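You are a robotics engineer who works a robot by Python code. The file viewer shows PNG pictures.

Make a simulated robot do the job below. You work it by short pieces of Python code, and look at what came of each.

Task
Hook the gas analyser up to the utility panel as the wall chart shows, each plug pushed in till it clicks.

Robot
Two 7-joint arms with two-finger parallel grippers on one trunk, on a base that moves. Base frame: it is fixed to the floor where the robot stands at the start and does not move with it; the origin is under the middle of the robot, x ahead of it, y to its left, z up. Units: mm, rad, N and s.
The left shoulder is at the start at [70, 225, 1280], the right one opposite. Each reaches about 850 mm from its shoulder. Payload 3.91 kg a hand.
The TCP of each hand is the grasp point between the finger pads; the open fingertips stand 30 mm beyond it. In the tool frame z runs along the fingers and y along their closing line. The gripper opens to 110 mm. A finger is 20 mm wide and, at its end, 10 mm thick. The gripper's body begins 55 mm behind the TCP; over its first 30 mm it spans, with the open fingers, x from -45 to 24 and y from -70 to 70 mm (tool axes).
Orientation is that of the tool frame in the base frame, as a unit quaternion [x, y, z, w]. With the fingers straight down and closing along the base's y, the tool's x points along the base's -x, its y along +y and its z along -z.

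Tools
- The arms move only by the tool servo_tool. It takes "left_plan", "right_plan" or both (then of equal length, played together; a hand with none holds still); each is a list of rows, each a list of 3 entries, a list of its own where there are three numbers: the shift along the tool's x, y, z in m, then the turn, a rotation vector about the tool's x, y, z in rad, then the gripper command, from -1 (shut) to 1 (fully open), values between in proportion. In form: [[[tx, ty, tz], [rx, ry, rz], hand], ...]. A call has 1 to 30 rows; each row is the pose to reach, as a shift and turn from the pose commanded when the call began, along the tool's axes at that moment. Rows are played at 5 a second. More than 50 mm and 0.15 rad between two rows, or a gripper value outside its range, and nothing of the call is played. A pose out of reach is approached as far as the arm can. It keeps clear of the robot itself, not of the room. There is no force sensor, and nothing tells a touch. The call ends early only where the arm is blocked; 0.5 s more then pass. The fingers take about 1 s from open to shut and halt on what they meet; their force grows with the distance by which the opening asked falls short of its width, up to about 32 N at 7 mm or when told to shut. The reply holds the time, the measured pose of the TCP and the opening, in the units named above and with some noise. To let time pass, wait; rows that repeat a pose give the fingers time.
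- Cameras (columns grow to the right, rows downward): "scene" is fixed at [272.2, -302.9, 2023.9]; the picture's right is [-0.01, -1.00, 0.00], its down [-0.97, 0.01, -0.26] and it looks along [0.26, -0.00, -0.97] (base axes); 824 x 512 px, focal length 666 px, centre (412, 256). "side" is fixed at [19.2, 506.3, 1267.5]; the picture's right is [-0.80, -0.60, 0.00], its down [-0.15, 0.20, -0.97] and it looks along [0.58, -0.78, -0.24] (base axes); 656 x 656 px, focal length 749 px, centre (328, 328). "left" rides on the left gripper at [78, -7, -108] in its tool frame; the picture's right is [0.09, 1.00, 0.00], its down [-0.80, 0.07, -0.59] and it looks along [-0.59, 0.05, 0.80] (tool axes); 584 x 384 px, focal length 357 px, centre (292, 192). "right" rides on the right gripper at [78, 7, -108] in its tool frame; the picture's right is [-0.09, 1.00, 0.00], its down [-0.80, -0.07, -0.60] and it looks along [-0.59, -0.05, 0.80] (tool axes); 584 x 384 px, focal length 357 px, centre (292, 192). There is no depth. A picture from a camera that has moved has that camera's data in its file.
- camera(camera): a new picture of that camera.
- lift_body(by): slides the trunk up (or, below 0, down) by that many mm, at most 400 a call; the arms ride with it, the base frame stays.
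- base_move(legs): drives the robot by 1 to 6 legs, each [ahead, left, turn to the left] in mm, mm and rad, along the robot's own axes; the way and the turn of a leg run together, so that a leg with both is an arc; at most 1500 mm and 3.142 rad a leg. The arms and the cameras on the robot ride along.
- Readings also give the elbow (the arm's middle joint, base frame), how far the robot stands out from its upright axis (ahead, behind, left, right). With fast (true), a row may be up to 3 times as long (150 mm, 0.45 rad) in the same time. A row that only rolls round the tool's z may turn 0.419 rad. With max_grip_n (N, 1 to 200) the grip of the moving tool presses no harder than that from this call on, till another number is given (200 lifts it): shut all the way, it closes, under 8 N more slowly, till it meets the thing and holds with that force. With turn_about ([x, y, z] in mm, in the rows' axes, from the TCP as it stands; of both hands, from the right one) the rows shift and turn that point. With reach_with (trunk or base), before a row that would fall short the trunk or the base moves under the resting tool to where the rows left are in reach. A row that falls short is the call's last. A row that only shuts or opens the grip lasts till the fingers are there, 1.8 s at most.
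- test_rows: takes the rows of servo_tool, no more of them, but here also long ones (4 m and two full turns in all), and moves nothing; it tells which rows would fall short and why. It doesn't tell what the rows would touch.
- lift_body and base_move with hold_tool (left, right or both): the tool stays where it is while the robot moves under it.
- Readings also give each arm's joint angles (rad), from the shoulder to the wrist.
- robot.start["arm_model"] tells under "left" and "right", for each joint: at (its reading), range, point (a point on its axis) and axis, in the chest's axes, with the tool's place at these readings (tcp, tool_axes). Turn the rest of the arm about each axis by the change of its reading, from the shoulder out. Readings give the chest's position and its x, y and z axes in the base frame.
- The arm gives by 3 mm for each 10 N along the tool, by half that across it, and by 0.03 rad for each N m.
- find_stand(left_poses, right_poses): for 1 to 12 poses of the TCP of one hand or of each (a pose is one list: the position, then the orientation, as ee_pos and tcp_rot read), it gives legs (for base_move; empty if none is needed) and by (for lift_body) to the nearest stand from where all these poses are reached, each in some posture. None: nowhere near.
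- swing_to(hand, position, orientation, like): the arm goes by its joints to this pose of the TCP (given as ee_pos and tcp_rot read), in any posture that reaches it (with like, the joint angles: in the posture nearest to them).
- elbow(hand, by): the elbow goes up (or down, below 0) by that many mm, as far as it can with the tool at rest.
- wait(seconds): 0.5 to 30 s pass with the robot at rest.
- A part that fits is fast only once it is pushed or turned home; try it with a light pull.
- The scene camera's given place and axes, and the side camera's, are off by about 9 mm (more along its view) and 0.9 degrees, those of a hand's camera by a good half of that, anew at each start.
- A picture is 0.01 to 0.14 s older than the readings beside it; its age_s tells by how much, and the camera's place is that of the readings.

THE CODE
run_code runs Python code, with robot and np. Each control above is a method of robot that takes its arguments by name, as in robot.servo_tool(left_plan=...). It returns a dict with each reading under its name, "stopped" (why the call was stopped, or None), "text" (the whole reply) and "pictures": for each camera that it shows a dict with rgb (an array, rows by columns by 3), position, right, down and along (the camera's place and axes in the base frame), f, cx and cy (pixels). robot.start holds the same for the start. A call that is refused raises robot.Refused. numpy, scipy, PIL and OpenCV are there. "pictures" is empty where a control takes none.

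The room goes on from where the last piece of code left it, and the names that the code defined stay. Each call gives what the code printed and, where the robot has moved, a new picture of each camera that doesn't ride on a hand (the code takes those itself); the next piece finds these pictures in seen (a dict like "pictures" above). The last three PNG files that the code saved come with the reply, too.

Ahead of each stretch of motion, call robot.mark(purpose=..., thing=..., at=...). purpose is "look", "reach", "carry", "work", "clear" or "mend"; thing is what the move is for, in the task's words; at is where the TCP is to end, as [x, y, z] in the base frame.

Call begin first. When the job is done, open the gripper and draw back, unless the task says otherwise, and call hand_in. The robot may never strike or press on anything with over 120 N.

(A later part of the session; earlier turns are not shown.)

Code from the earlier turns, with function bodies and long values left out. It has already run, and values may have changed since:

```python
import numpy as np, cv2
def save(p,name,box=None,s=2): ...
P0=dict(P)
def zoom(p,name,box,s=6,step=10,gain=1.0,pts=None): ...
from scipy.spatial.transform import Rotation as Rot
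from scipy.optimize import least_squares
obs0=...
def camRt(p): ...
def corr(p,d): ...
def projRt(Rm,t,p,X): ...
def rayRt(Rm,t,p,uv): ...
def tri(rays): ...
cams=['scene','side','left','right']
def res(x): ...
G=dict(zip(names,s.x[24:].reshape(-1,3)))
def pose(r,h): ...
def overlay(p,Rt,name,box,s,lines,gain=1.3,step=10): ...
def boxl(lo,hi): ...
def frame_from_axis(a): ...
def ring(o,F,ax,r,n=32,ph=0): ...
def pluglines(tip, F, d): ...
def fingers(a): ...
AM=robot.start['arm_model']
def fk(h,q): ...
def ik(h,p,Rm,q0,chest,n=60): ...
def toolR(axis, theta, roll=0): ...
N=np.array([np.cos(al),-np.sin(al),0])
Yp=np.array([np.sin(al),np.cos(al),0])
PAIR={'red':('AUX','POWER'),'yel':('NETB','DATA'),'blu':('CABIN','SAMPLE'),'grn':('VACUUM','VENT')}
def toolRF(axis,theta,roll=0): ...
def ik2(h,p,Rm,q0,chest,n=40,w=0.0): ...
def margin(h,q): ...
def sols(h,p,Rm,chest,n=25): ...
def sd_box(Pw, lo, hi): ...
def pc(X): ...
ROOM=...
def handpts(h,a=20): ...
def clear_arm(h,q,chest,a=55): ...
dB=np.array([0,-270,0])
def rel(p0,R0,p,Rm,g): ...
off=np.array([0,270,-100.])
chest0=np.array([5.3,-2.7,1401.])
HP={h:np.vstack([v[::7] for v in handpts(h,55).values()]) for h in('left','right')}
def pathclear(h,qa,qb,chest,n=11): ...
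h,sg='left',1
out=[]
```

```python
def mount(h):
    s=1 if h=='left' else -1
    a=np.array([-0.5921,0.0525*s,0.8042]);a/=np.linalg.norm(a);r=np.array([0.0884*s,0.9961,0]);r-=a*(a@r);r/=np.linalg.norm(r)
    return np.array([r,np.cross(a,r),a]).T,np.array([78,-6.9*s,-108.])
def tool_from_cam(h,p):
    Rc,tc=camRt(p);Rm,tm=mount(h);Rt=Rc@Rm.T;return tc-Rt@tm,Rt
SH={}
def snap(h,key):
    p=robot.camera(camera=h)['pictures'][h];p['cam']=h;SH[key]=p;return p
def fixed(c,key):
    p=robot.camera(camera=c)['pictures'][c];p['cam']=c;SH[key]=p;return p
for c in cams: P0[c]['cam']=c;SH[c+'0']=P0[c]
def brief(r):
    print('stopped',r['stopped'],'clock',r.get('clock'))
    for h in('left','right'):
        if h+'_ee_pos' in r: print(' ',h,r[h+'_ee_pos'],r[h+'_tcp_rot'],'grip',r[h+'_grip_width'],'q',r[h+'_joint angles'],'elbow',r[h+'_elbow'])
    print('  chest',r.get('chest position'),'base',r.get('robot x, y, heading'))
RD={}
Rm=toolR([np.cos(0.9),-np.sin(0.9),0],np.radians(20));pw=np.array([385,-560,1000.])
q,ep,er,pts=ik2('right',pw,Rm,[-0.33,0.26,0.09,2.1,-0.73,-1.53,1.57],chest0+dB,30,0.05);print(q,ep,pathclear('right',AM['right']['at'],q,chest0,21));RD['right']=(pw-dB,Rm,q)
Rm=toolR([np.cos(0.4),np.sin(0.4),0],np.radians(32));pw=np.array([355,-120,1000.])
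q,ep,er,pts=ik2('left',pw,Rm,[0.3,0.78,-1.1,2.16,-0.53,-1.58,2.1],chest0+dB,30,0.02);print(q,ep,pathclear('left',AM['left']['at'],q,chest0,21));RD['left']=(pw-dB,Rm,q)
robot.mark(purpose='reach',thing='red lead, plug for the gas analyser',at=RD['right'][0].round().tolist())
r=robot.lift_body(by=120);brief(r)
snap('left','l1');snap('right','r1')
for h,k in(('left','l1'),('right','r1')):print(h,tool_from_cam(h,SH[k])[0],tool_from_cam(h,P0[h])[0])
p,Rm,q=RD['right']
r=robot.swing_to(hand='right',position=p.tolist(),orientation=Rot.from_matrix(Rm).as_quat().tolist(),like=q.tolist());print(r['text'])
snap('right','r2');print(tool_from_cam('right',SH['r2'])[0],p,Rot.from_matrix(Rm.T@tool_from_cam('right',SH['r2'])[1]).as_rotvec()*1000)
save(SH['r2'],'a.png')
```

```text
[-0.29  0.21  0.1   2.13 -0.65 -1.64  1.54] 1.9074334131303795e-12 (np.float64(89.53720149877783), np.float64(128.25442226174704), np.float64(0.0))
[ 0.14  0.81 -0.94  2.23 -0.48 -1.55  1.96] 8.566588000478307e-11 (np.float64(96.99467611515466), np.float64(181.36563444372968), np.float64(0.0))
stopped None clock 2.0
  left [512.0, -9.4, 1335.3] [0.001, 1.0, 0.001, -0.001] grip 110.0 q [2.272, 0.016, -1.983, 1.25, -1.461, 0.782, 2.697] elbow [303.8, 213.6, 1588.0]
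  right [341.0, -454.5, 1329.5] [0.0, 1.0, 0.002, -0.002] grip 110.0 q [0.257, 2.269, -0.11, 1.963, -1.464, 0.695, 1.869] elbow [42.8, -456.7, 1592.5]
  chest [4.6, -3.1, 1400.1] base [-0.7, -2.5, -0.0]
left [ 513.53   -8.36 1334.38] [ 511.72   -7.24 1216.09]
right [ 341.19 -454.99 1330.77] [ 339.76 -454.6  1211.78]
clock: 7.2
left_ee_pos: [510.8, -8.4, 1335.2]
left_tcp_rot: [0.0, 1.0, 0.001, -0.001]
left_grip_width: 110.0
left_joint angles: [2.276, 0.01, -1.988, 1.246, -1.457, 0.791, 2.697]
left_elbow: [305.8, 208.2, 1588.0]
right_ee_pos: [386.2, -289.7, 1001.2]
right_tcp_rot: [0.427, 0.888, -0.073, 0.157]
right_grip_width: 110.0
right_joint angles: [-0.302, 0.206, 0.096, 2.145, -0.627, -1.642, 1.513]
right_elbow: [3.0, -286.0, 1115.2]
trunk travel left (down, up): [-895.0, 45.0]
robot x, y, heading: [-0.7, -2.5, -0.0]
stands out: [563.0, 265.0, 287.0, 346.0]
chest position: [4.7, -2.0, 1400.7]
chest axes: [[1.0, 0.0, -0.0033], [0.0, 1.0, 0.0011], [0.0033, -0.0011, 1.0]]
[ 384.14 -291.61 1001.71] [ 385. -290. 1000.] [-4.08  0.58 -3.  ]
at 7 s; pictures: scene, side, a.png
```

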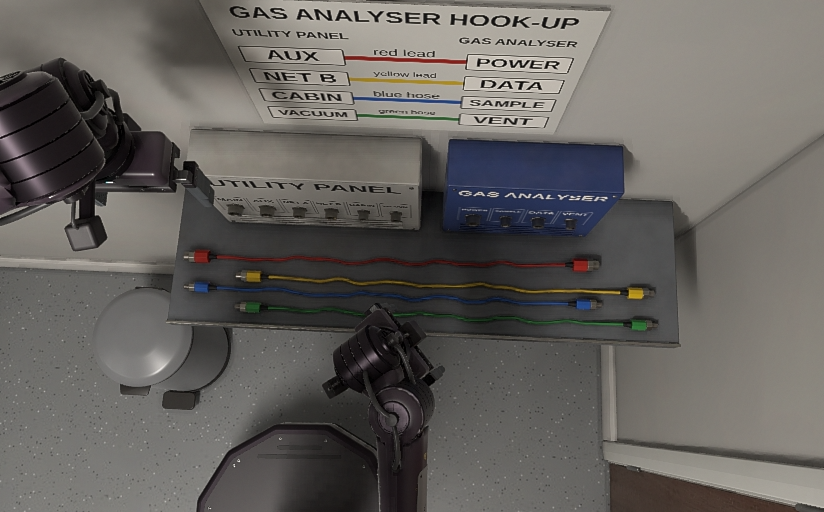

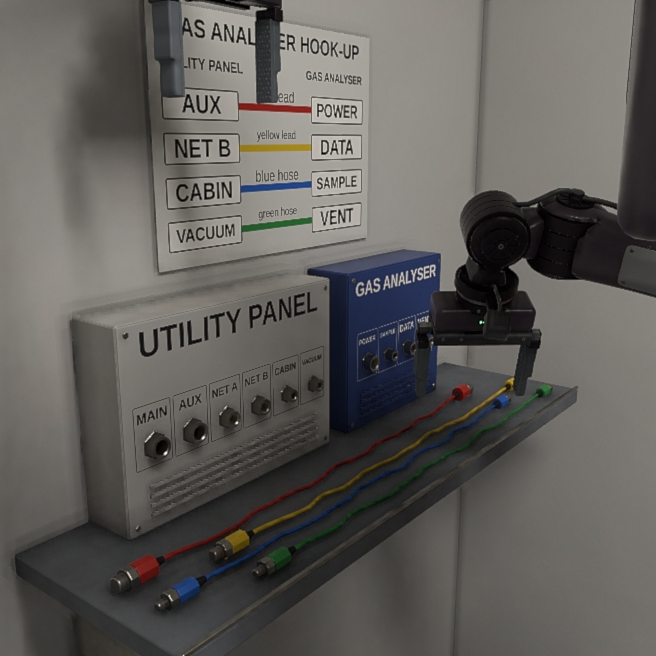

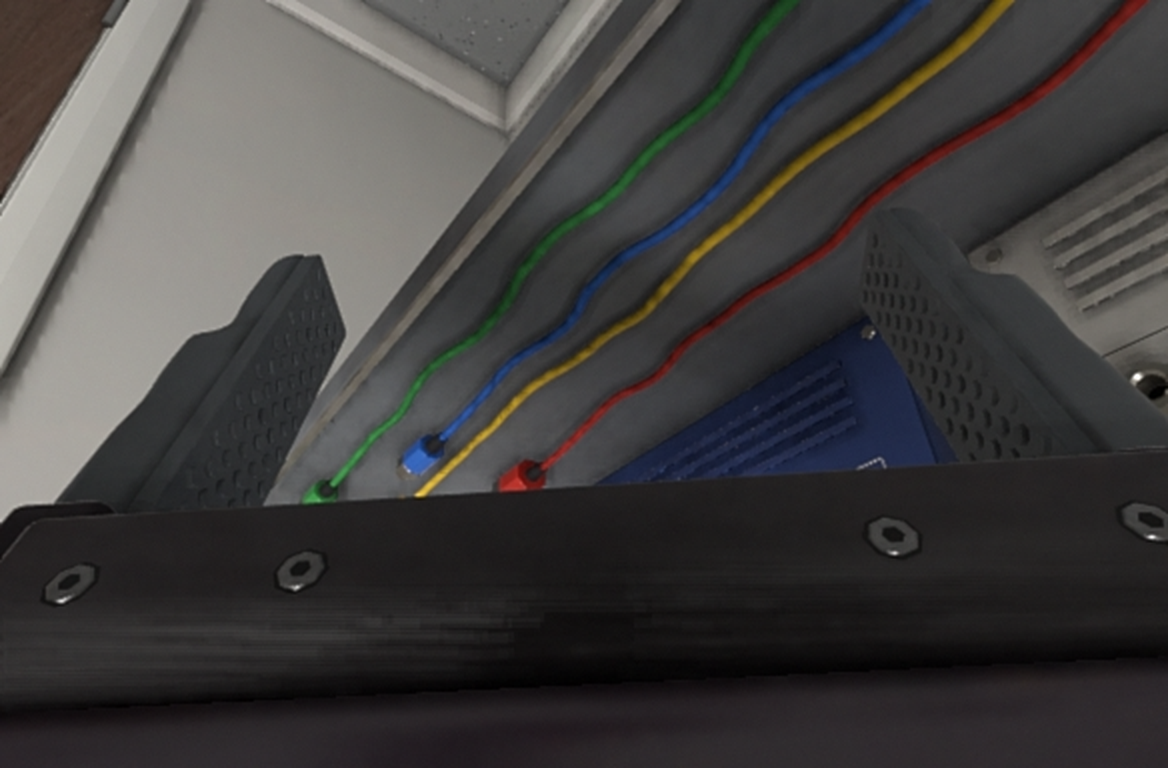

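```python
LOG={}
def rec(key,r): LOG[key]={k:v for k,v in r.items() if k not in('pictures',)}
rec('r2',r);SH['scene1']=dict(seen['scene'],cam='scene');SH['side1']=dict(seen['side'],cam='side')
p,Rm,q=RD['left']
robot.mark(purpose='reach',thing='blue hose, plug for the utility panel',at=p.round().tolist())
r=robot.swing_to(hand='left',position=p.tolist(),orientation=Rot.from_matrix(Rm).as_quat().tolist(),like=q.tolist());brief(r);rec('l2',r)
snap('left','l2');print(tool_from_cam('left',SH['l2'])[0],p)
fixed('scene','scene2');fixed('side','side2')
if not r['stopped']:
    robot.mark(purpose='reach',thing='red lead, plug for the gas analyser',at=[385,-560,1000])
    r=robot.base_move(legs=[[0,-270,0]]);brief(r);rec('b3',r)
    snap('left','l3');snap('right','r3')
    for h,k in(('left','l3'),('right','r3')):print(h,tool_from_cam(h,SH[k])[0])
    save(SH['l2'],'a.png');save(SH['l3'],'b.png');save(SH['r3'],'c.png')
```

```text
stopped None clock 12.4
  left [355.4, 150.6, 1000.8] [-0.189, 0.942, 0.053, 0.272] grip 110.0 q [0.141, 0.815, -0.939, 2.241, -0.482, -1.548, 1.963] elbow [111.1, 434.1, 1185.3]
  right [384.3, -288.5, 1000.6] [0.427, 0.888, -0.074, 0.156] grip 110.0 q [-0.3, 0.209, 0.091, 2.142, -0.611, -1.642, 1.503] elbow [1.0, -287.9, 1113.3]
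  chest [2.3, 0.2, 1399.9] base [-0.7, -2.5, -0.0]
[355.79 151.4  999.87] [ 355.  150. 1000.]
stopped None clock 14.9
  left [354.6, -118.0, 1000.4] [-0.191, 0.942, 0.054, 0.271] grip 110.0 q [0.145, 0.815, -0.942, 2.239, -0.482, -1.548, 1.967] elbow [111.0, 164.7, 1185.5]
  right [387.1, -557.5, 1000.0] [0.426, 0.888, -0.073, 0.157] grip 110.0 q [-0.3, 0.209, 0.091, 2.142, -0.611, -1.642, 1.501] elbow [2.7, -557.5, 1116.1]
  chest [3.2, -269.1, 1398.9] base [-2.5, -270.6, 0.002]
left [ 354.83 -117.3   999.92]
right [ 386.75 -556.21  999.82]
at 15 s; pictures: scene, side, a.png, b.png, c.png
```

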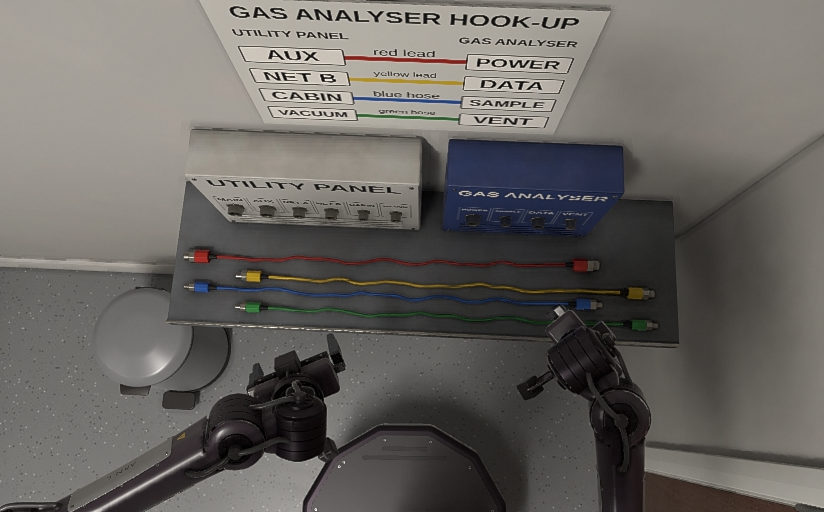

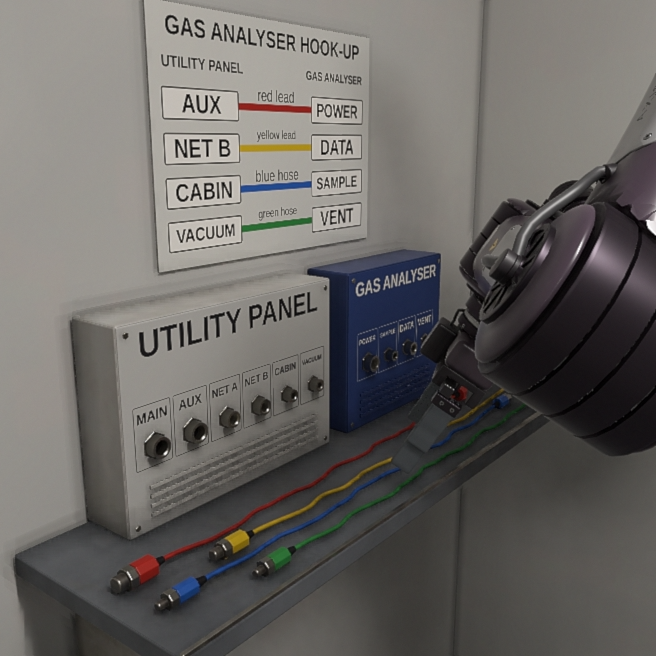

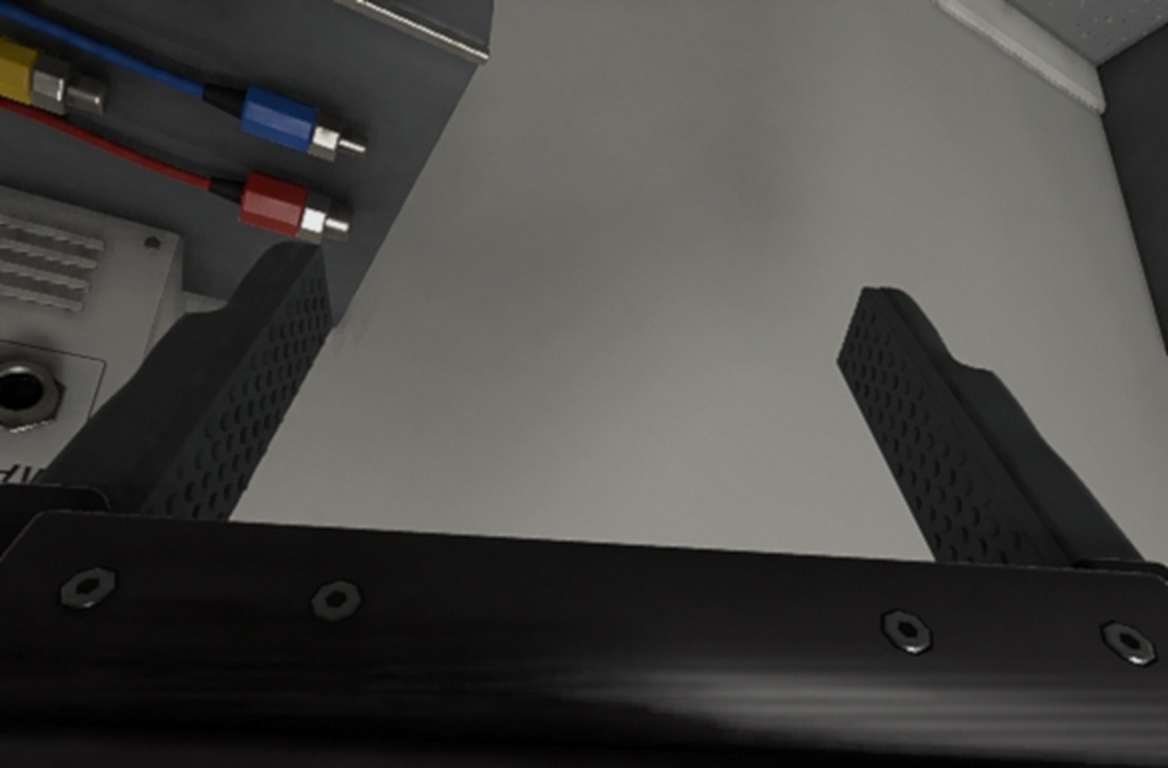

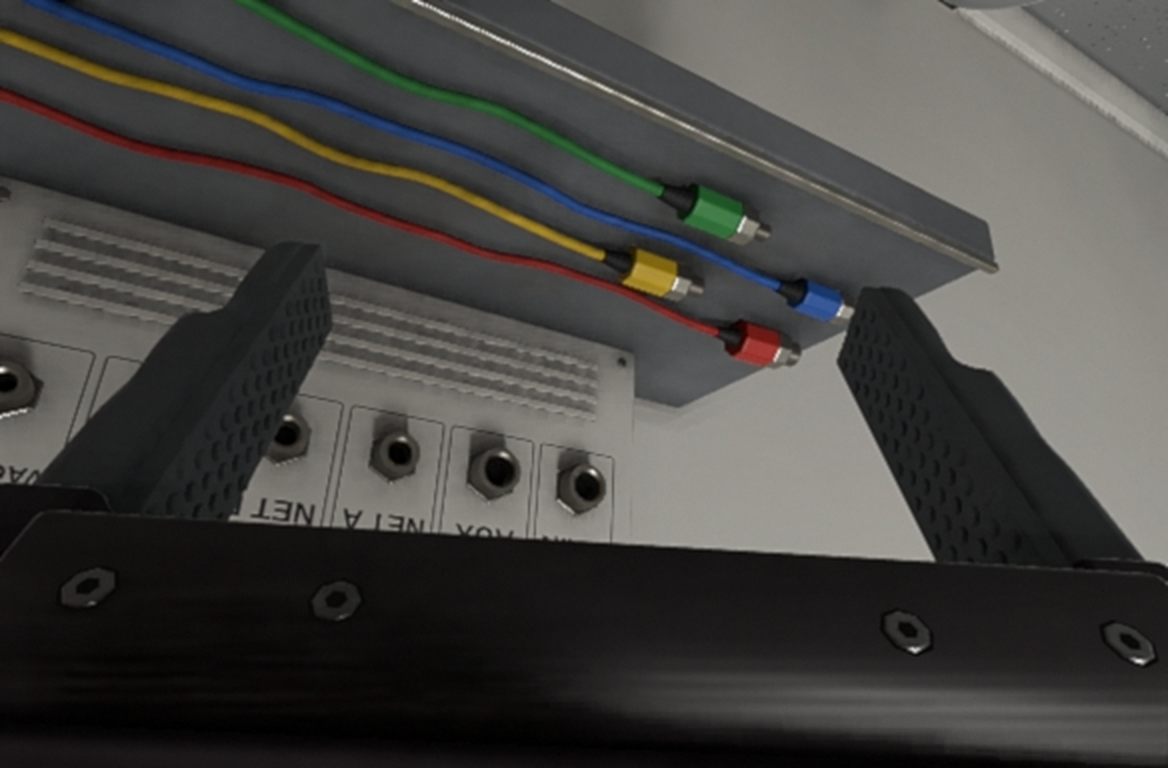

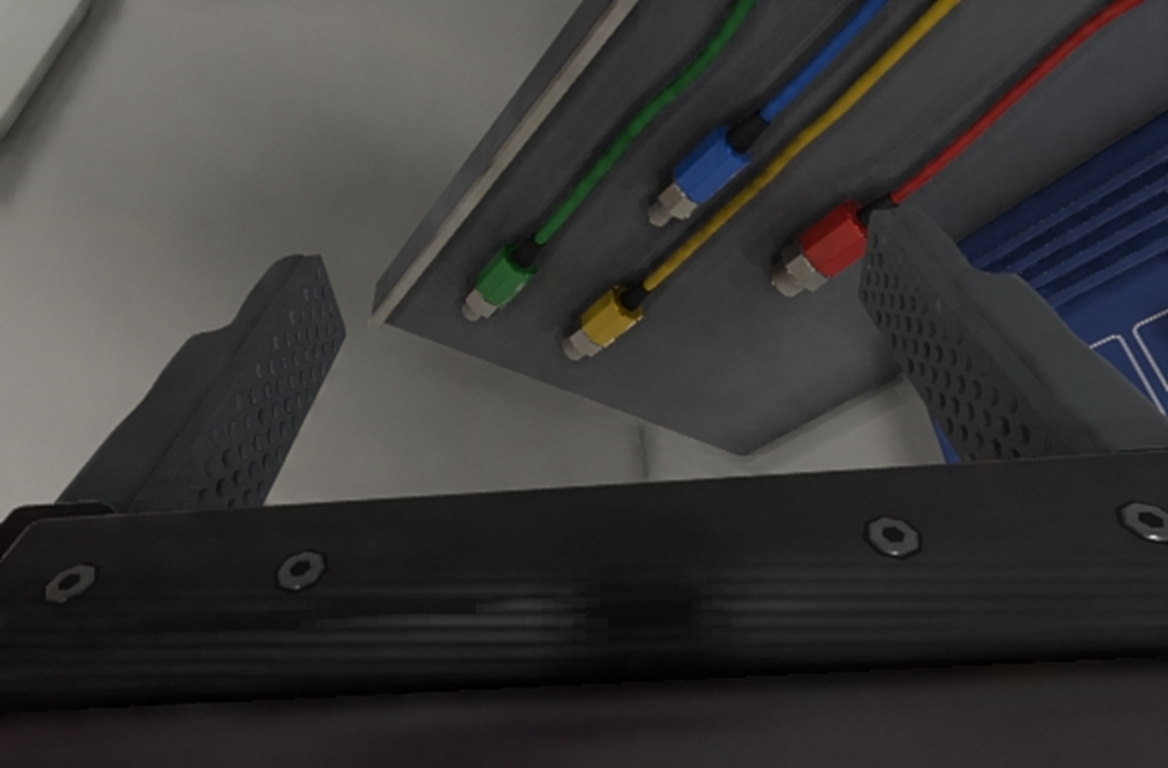

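```python
SH['scene3']=dict(seen['scene'],cam='scene');SH['side3']=dict(seen['side'],cam='side')
zoom(SH['l2'],'a.png',(0,0,255,225),6,gain=1.8)
zoom(SH['l3'],'b.png',(270,80,510,270),6,gain=1.6)
zoom(SH['r3'],'c.png',(180,40,470,240),5,gain=1.8)
```

```text
at 15 s; pictures: a.png, b.png, c.png
```

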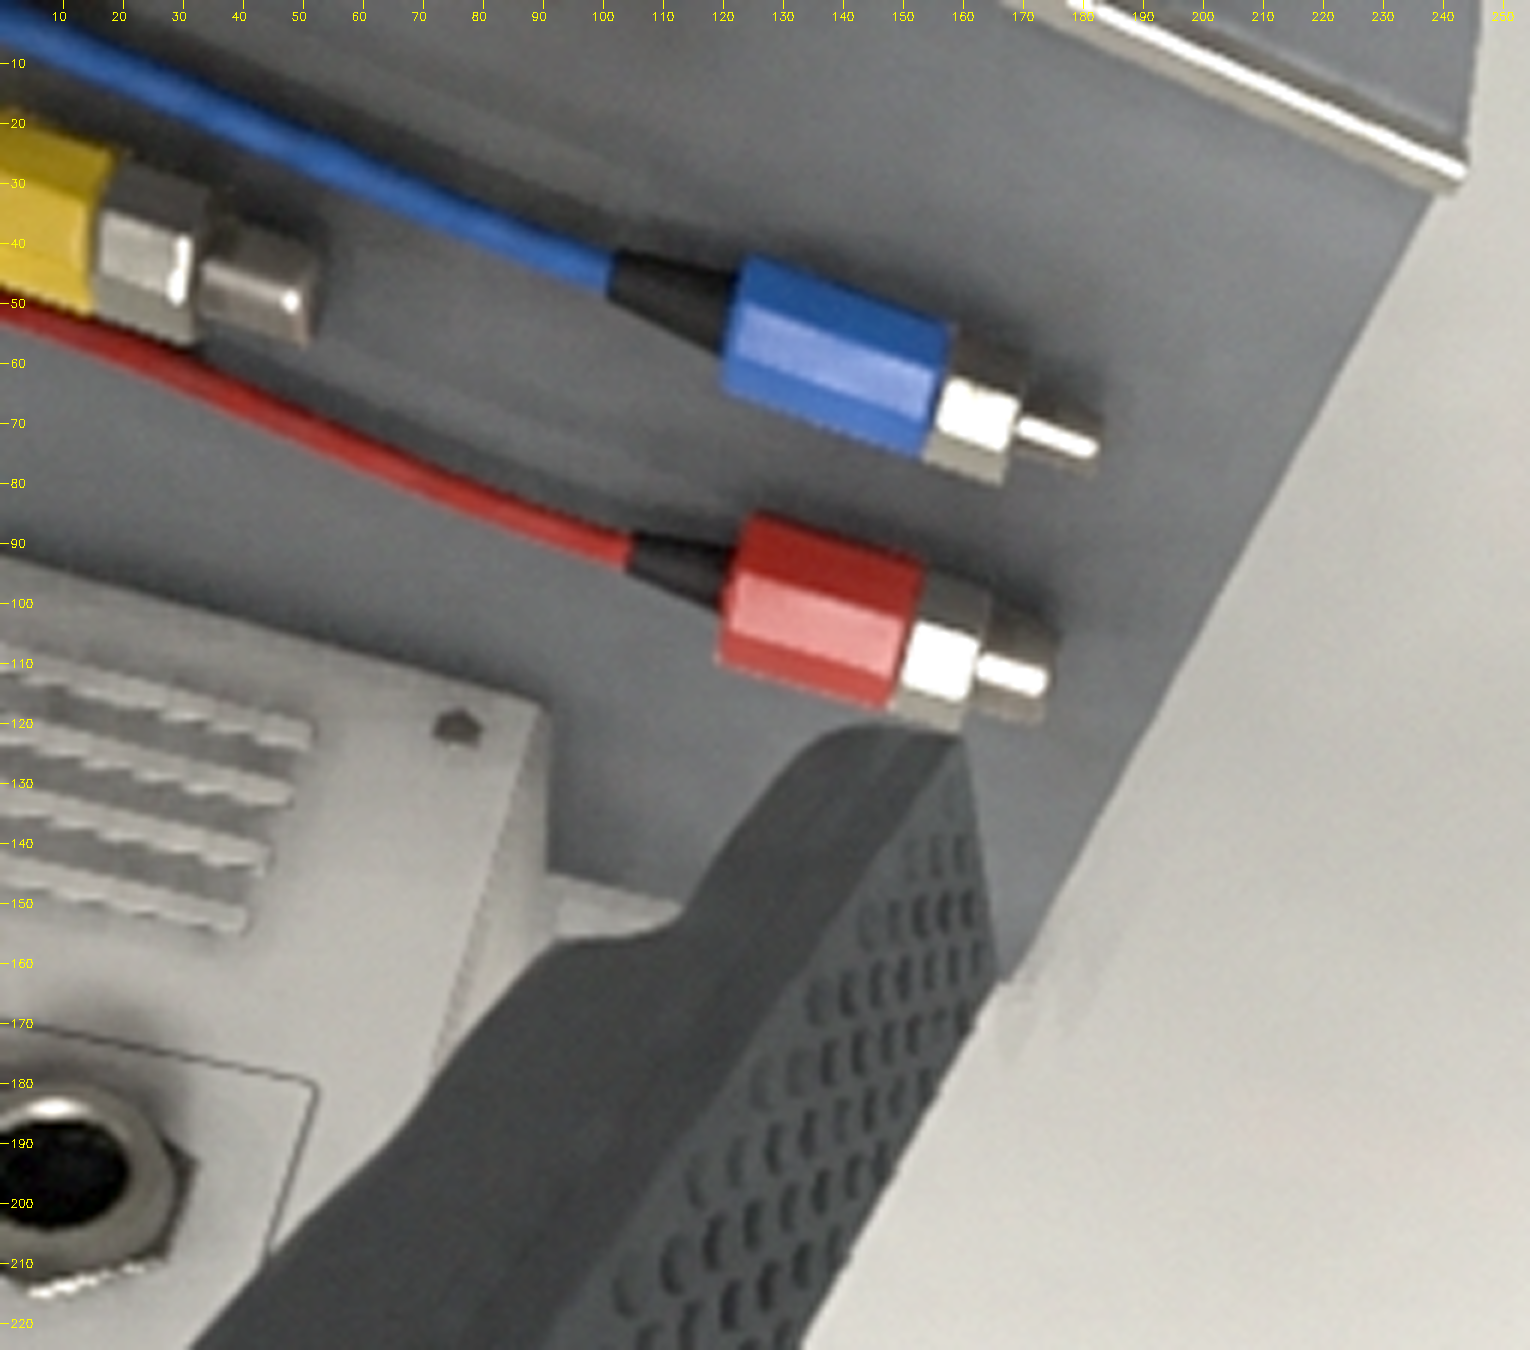

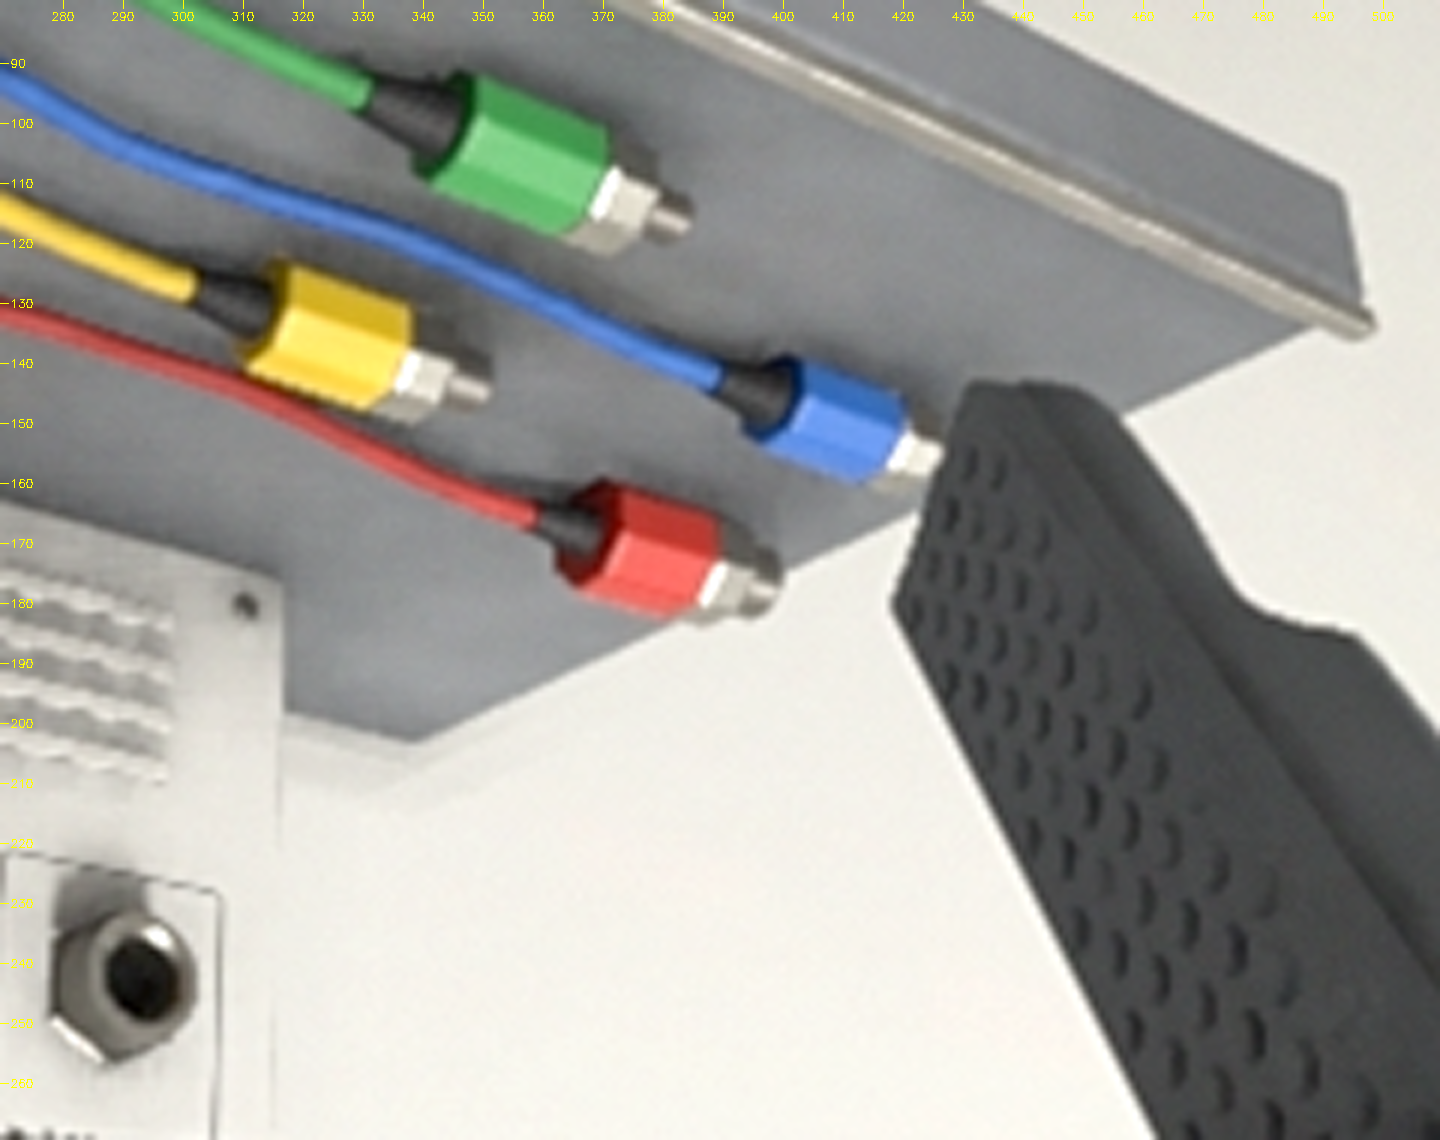

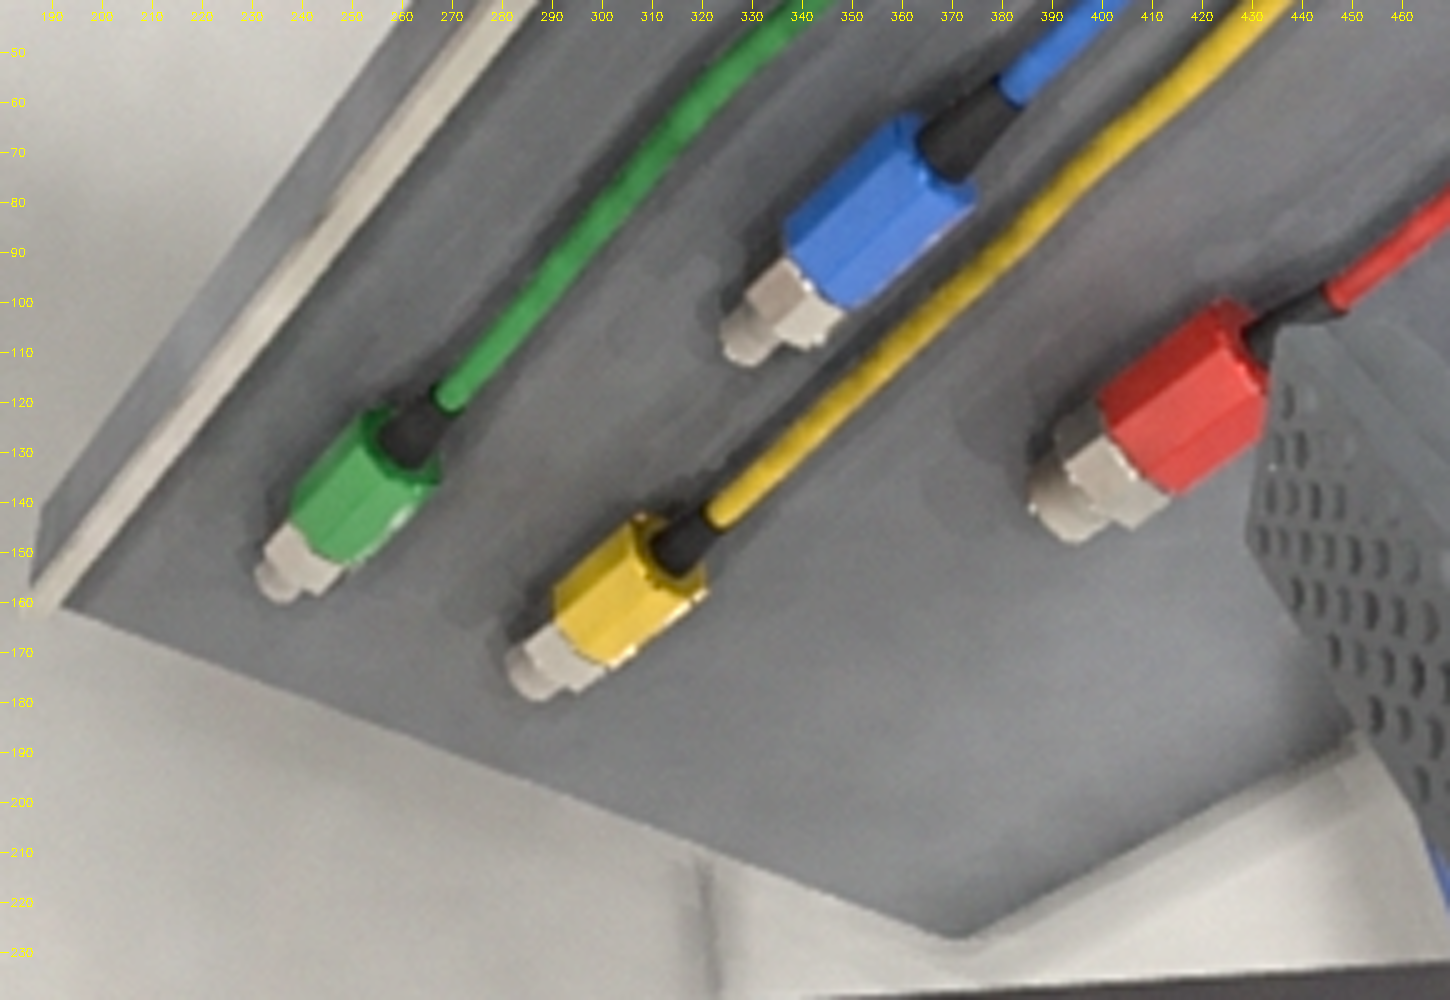

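```python
zoom(SH['l3'],'a.png',(0,80,280,270),5,gain=1.6)
zoom(SH['r2'],'b.png',(400,90,584,240),7,gain=2)
zoom(SH['r2'],'c.png',(130,195,300,265),9,gain=2)
```

```text
at 15 s; pictures: a.png, b.png, c.png
```

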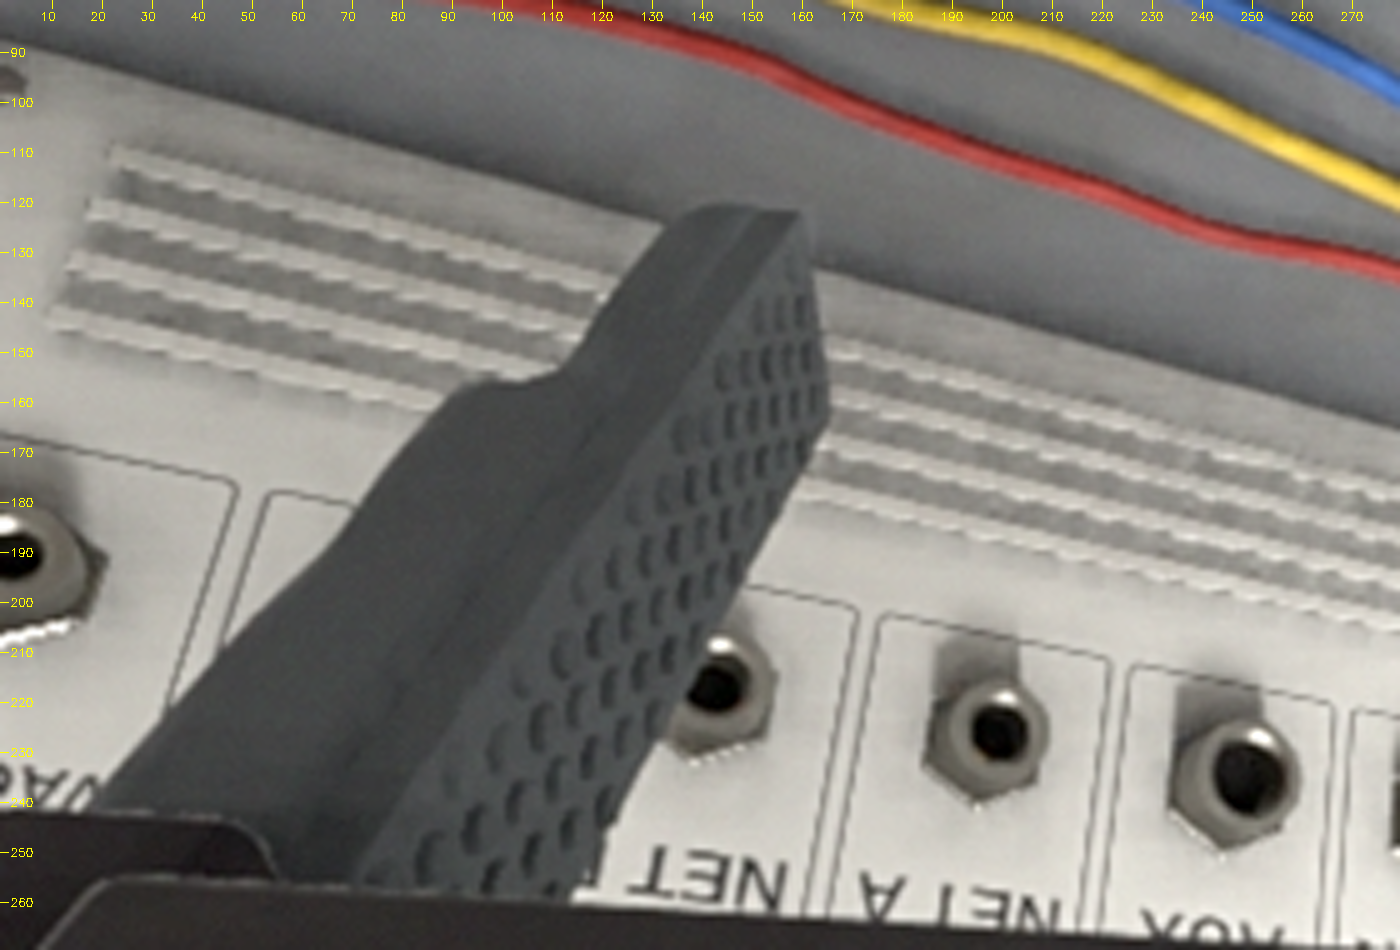

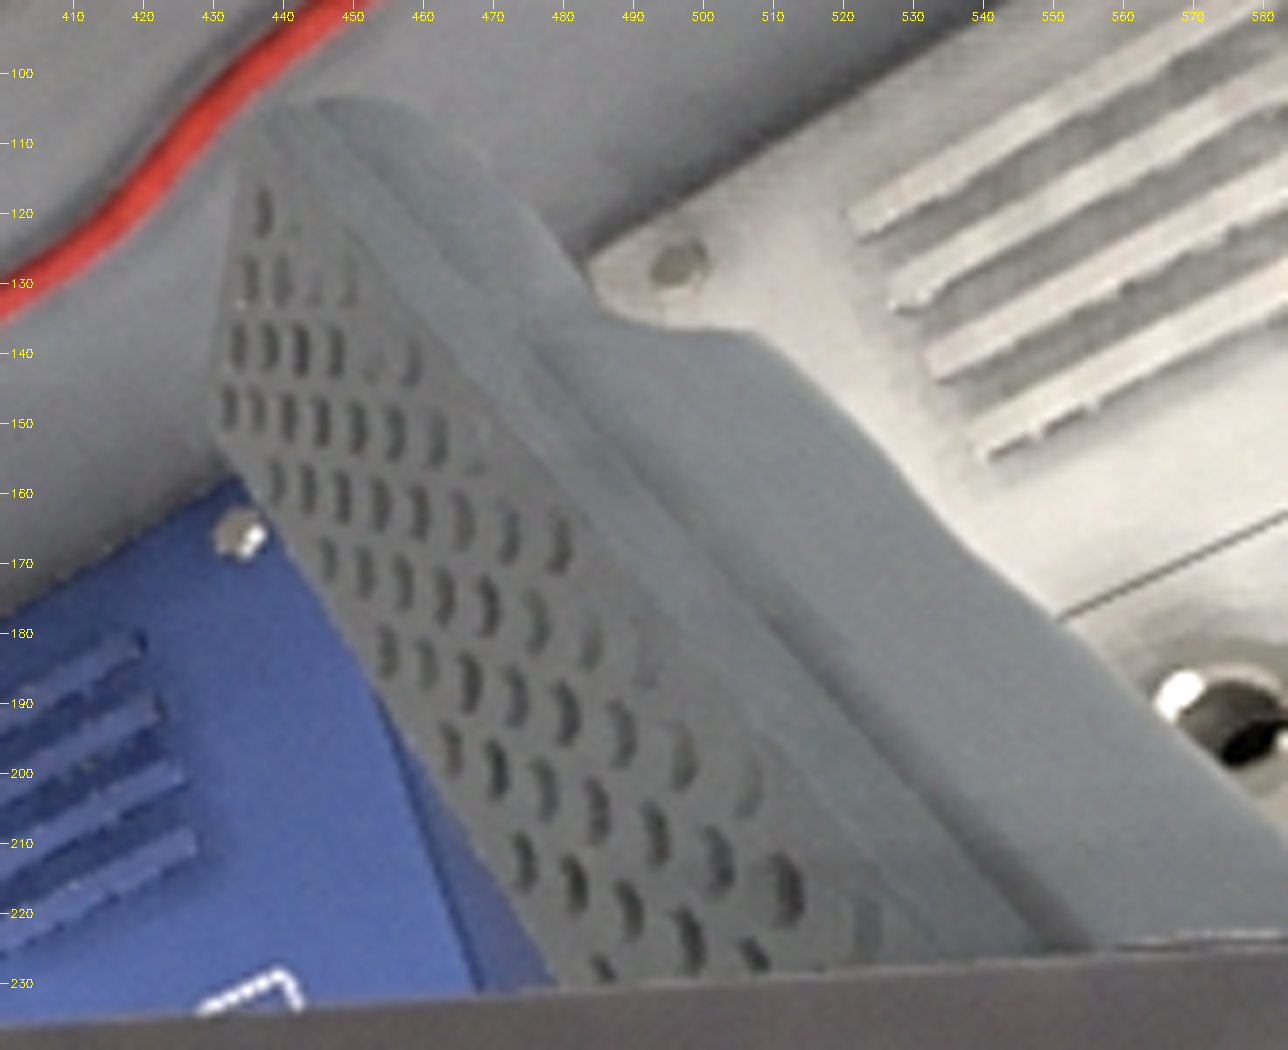

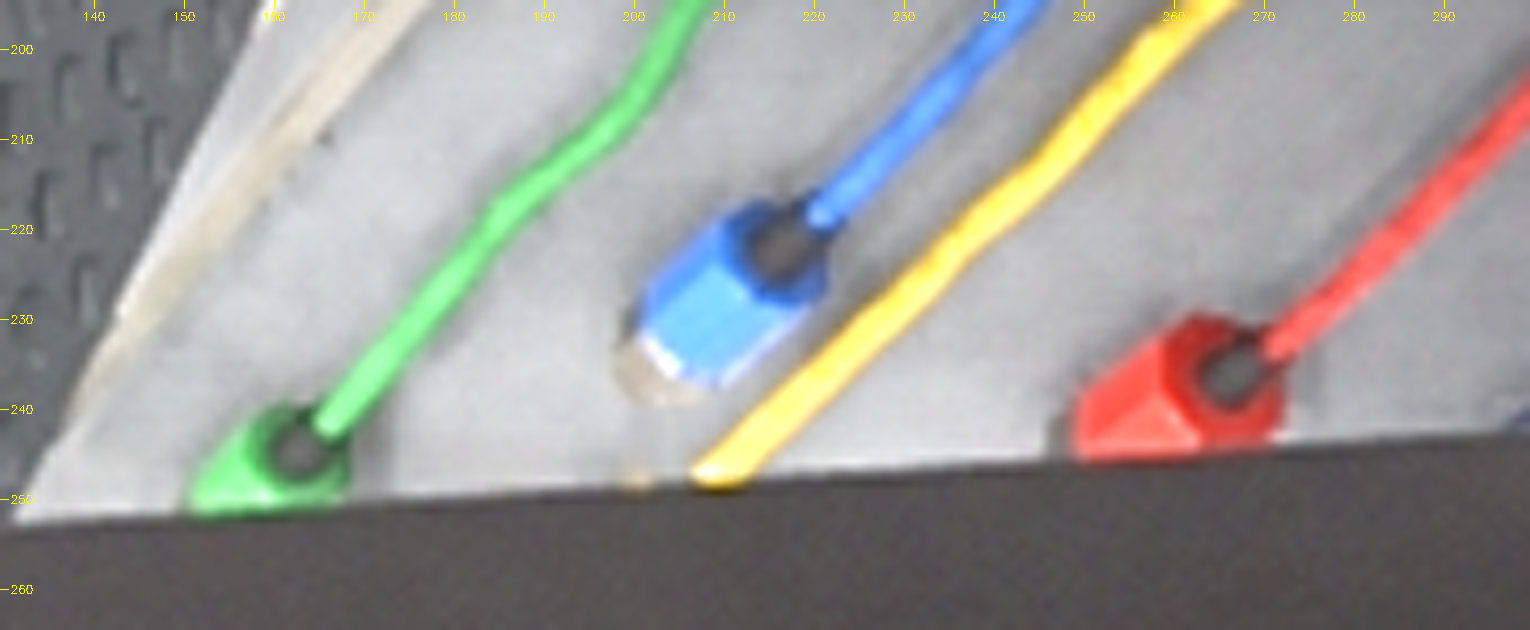

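```python
OBS={}
for n,d in obs0.items():
    for c,uv in d.items(): OBS.setdefault(c+'0',{})[n]=uv
OBS['l2']={'bluL':(101.6,45.4),'redL':(104.6,91.8),'bluLt':(183.3,73.0),'redLt':(174.6,111.3),'yelLt':(51.8,48.0),'U_BL':(75.8,120.6),'MAIN':(9.0,195.6),'shBL':(167,163.3)}
OBS['l3']={'grnL':(329.8,95.4),'yelL':(301.2,127.5),'bluL':(388.7,143.0),'redL':(358.2,165.5),'U_BL':(310.4,180.4),'MAIN':(293.8,240.8),'AUX':(249.8,233.9),'NETA':(199.8,225.8),'NETB':(143.0,216.4),'shBL':(339,203.5),'grnLt':(383.2,115.5),'yelLt':(349.7,143.3),'redLt':(396.8,176.5)}
OBS['r2']={'U_BR':(496.6,127.4),'G_BL':(433.6,165.8),'bluR':(220.6,218.2),'grnR':(166.0,241.4),'redR':(271.0,232.9)}
OBS['r3']={'grnR':(269.6,118.8),'yelR':(323.6,142.6),'bluR':(382.7,57.4),'redR':(447.3,98.9),'shBR':(371.5,227.6),'grnRt':(235.3,155.6),'yelRt':(286.5,174.0),'bluRt':(328.3,108.0),'redRt':(393.2,140.8),'lipR':(187.3,162)}
OBS['right0']['bluRt']=(179.0,121.0)
FO={'left':{(10,-55):(159.7,121.7),(-10,-55):(166.0,163.0),(10,55):(431.0,143.2),(-10,55):(417.8,180.3)},
    'right':{(10,-55):(159.2,127.0),(-10,-55):(172.6,166.0),(10,55):(435.6,105.0),(-10,55):(429.0,149.5)}}
# tool pose readings for each hand shot: (position, rotation, sd mm, sd rad)
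TP={}
def addtp(key,h,*extra):
    TP[key]=[(*tool_from_cam(h,SH[key]),1.2,0.003)]+list(extra)
def rd(r,h): return (*pose(r,h),1.2,0.003)
addtp('left0','left',rd(robot.start,'left'));addtp('right0','right',rd(robot.start,'right'))
addtp('r2','right',rd(LOG['r2'],'right'),(RD['right'][0],RD['right'][1],0.8,0.004))
addtp('l2','left',rd(LOG['l2'],'left'),(RD['left'][0],RD['left'][1],0.8,0.004))
addtp('r3','right',rd(LOG['b3'],'right'),(RD['right'][0]+[0.5,-268,0],RD['right'][1],1.2,0.004))
addtp('l3','left',rd(LOG['b3'],'left'),(RD['left'][0]+[-0.5,-268,0],RD['left'][1],1.2,0.004))
def meanpose(lst):
    w=np.array([1/a[2]**2 for a in lst]);p=(np.array([a[0] for a in lst])*w[:,None]).sum(0)/w.sum()
    wr=np.array([1/a[3]**2 for a in lst]);Rm=Rot.from_matrix([a[1] for a in lst]).mean(wr).as_matrix()
    return p,Rm,w.sum()**-0.5,wr.sum()**-0.5
def handcam(h,d,p,Rt):
    Rm,tm=mount(h);return Rt@Rm@Rot.from_rotvec(d[3:6]).as_matrix(),p+Rt@(tm+Rm@d[:3])
def projd(Rt,p,X,d):
    c=(np.asarray(X)-Rt[1])@Rt[0];u=c[...,:2]/c[...,2:]
    u=u*(1+d[6]+d[7]*(u**2).sum(-1,keepdims=True))
    return p['f']*u+[p['cx']-0.5,p['cy']-0.5]
SOCK=['MAIN','AUX','NETA','NETB','CABIN','VACUUM','POWER','SAMPLE','DATA','VENT']
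TOOLOBS=[]  # (fixed shot, hand shot, point in tool, uv)
def runBA(sf=1e-4,sk=1e-4,verbose=True):
    global G,DC,CP,TPF
    names=sorted({n for o in OBS.values() for n in o});hs=[k for k in OBS if k in TP]
    MP={k:meanpose(TP[k]) for k in hs}
    def unpack(x):
        D=dict(zip(cams,x[:32].reshape(4,8)));E=x[32:32+6*len(hs)].reshape(-1,6);fp=x[32+6*len(hs):35+6*len(hs)];X=dict(zip(names,x[35+6*len(hs):].reshape(-1,3)))
        T={k:(MP[k][0]+e[:3],Rot.from_rotvec(e[3:]).as_matrix()@MP[k][1]) for k,e in zip(hs,E)}
        Cc={k:(handcam(SH[k]['cam'],D[SH[k]['cam']],*T[k]) if k in T else corr(SH[k],D[SH[k]['cam']])) for k in OBS}
        return D,E,fp,X,T,Cc
    def res(x,rep=False):
        D,E,fp,X,T,Cc=unpack(x);r=[]
        for k,o in OBS.items():
            e=projd(Cc[k],SH[k],np.array([X[n] for n in o]),D[SH[k]['cam']])-np.array(list(o.values()))
            w=np.array([0.9 if n[-1]=='t' or n[:2] in('sh','li') else 0.4 for n in o])[:,None]
            r.append((e/w).ravel())
            if rep: print(k,'rms',np.sqrt((e**2).mean()).round(2),{n:v.round(1).tolist() for n,v in zip(o,e) if np.abs(v).max()>0.8})
        for h,o in FO.items():
            Xf=np.array([[a+np.sign(a)*fp[0],b+np.sign(b)*fp[1],30+fp[2]] for a,b in o])
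            e=projd(handcam(h,D[h],np.zeros(3),np.eye(3)),P0[h],Xf,D[h])-np.array(list(o.values()));r.append(e.ravel()/0.7)
            if rep:print('fingers',h,e.ravel())
        for fk_,hk,Xt,uv in TOOLOBS:
            c=SH[fk_]['cam'];e=projd(corr(SH[fk_],D[c]),SH[fk_],T[hk][0]+T[hk][1]@np.array(Xt),D[c])-uv;r.append(e/0.7)
            if rep:print('tool',fk_,hk,Xt,e)
        r.append(fp/0.4)
        for i,c in enumerate(cams):
            k=1 if i<2 else 0.6
            r+=[D[c][:3]/(np.array([5,5,10])*k),D[c][3:6]/(0.01*k),[D[c][6]/sf,D[c][7]/sk]]
        for k,e in zip(hs,E): r+=[e[:3]/MP[k][2],e[3:]/MP[k][3]]
        for grp in (SOCK[:6],SOCK[6:],['U_BL','U_BR','G_BL','G_BR'],['U_TL','U_TR','G_TL','G_TR'],['bluL','grnL','bluR','grnR','bluLt','grnLt','bluRt','grnRt'],['redL','redR','redLt','redRt'],['yelL','yelR','yelLt','yelRt'],['shBL','shBR']):
            z=np.array([X[g][2] for g in grp]);r.append((z-z.mean())/0.25)
        for a,b in (('U_TL','U_BL'),('U_TR','U_BR'),('G_TL','G_BL'),('G_TR','G_BR')): r.append((X[a]-X[b])[:2]/0.3)
        for grp in(SOCK[:6],SOCK[6:]):
            Q=np.array([X[g] for g in grp]);r.append(np.diff(Q,2,axis=0)[:,:2].ravel()/0.15)
        Q=np.array([X[g] for g in SOCK]);n=np.cross(Q[0]-Q[-1],[0,0,1]);n/=np.linalg.norm(n);r.append((Q-Q.mean(0))@n/0.2)
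        if rep:print('fp',fp);print({k:np.r_[e[:3],e[3:]*1000].round(1).tolist() for k,e in zip(hs,E)})
        return np.concatenate(r)
    X0=[]
    for n in names:
        X0.append(G[n] if n in G else tri([rayRt(*camRt(SH[k]),SH[k],o[n]) for k,o in OBS.items() if n in o]))
    x0=np.r_[np.zeros(35+6*len(hs)),np.ravel(X0)]
    s=least_squares(res,x0,loss='soft_l1',x_scale='jac',max_nfev=40)
    DC,E,fp,G,TPF,CP=unpack(s.x);print('cost',s.cost)
    for c in cams:print(c,DC[c][:3],np.degrees(DC[c][3:6]),(DC[c][6:]*100).round(2))
    if verbose:res(s.x,True)
runBA()
runBA(0.02,0.05)
```

```text
cost 64.76625127572949
scene [3.85 1.38 6.85] [-1.16 -0.9  -0.87] [0. 0.]
side [-0.04  1.14  0.1 ] [0.28 0.6  0.22] [ 0. -0.]
left [-1.71 -2.26  4.16] [ 0.1  -0.11  0.19] [ 0. -0.]
right [-2.84  3.49  6.4 ] [-0.08  0.29 -0.29] [-0. -0.]
side0 rms 0.38 {'redL': [-1.1, 0.2], 'yelL': [-0.8, -0.0], 'shBL': [-0.2, -1.0]}
left0 rms 0.3 {}
scene0 rms 0.34 {'redRt': [-1.2, -0.3], 'yelRt': [-0.9, -0.1]}
right0 rms 0.34 {'redRt': [1.0, 0.3]}
l2 rms 0.53 {'redLt': [0.4, 1.0], 'yelLt': [0.2, 0.9], 'MAIN': [-0.2, -1.2]}
l3 rms 0.46 {'MAIN': [-0.1, 1.5], 'grnLt': [0.1, 1.1]}
r2 rms 0.22 {}
r3 rms 0.43 {'yelRt': [-0.1, 0.8], 'redRt': [-1.3, 0.4]}
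fingers left [ 0.14  0.19 -0.2  -0.02  0.28 -0.55 -0.16  0.52]
fingers right [ 0.22 -0.32  0.01  0.53  0.01  0.61 -0.55 -1.07]
fp [-0.21  1.27 -0.05]
{'left0': [-0.0, 0.0, -0.2, -0.6, 1.2, 1.8], 'right0': [-0.4, 0.1, 0.5, -0.5, -0.5, -0.0], 'l2': [0.1, -0.2, -0.0, 1.0, -0.1, -0.5], 'l3': [-0.0, 0.0, -0.3, 0.6, -0.0, -0.5], 'r2': [0.3, 0.4, -0.2, 2.3, -0.4, 0.7], 'r3': [-0.2, -0.3, 0.5, -0.8, 0.1, 0.2]}
cost 60.42684416056728
scene [3.58 2.92 4.89] [-1.08 -0.89 -0.83] [0.03 1.83]
side [-3.56  0.77 -7.53] [0.24 0.8  0.2 ] [ 1.22 -1.34]
left [-1.69 -2.48  4.75] [ 0.04 -0.11  0.19] [ 0.12 -0.47]
right [-2.96  3.34  7.78] [-0.09  0.33 -0.25] [-0.28 -0.41]
side0 rms 0.36 {'redL': [-0.9, 0.1], 'yelLt': [0.9, 0.2], 'grnLt': [0.9, 0.1], 'shBL': [-0.2, -1.3]}
left0 rms 0.24 {}
scene0 rms 0.33 {'redRt': [-1.2, -0.3]}
right0 rms 0.35 {'redRt': [1.0, 0.2]}
l2 rms 0.55 {'redLt': [0.4, 1.0], 'yelLt': [0.2, 1.1], 'MAIN': [-0.1, -1.2]}
l3 rms 0.47 {'MAIN': [-0.1, 1.6], 'grnLt': [0.1, 1.1]}
r2 rms 0.21 {}
r3 rms 0.44 {'yelRt': [-0.2, 0.9], 'redRt': [-1.4, 0.3]}
fingers left [ 0.23  0.2  -0.13 -0.04  0.17 -0.55 -0.25  0.49]
fingers right [ 0.12 -0.28 -0.05  0.63  0.13  0.5  -0.46 -1.12]
fp [-0.25  0.98 -0.05]
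{'left0': [-0.2, 0.0, 0.0, -0.3, 1.1, 1.6], 'right0': [-0.2, -0.0, 0.0, -0.6, -0.7, 0.2], 'l2': [0.2, -0.1, -0.0, 0.8, -0.2, -0.6], 'l3': [-0.2, -0.0, -0.2, 0.5, -0.1, -0.4], 'r2': [0.3, 0.3, -0.1, 2.4, -0.6, 0.7], 'r3': [-0.2, -0.1, 0.5, -0.6, 0.2, 0.1]}
at 15 s; pictures: none, as the robot has not moved
```

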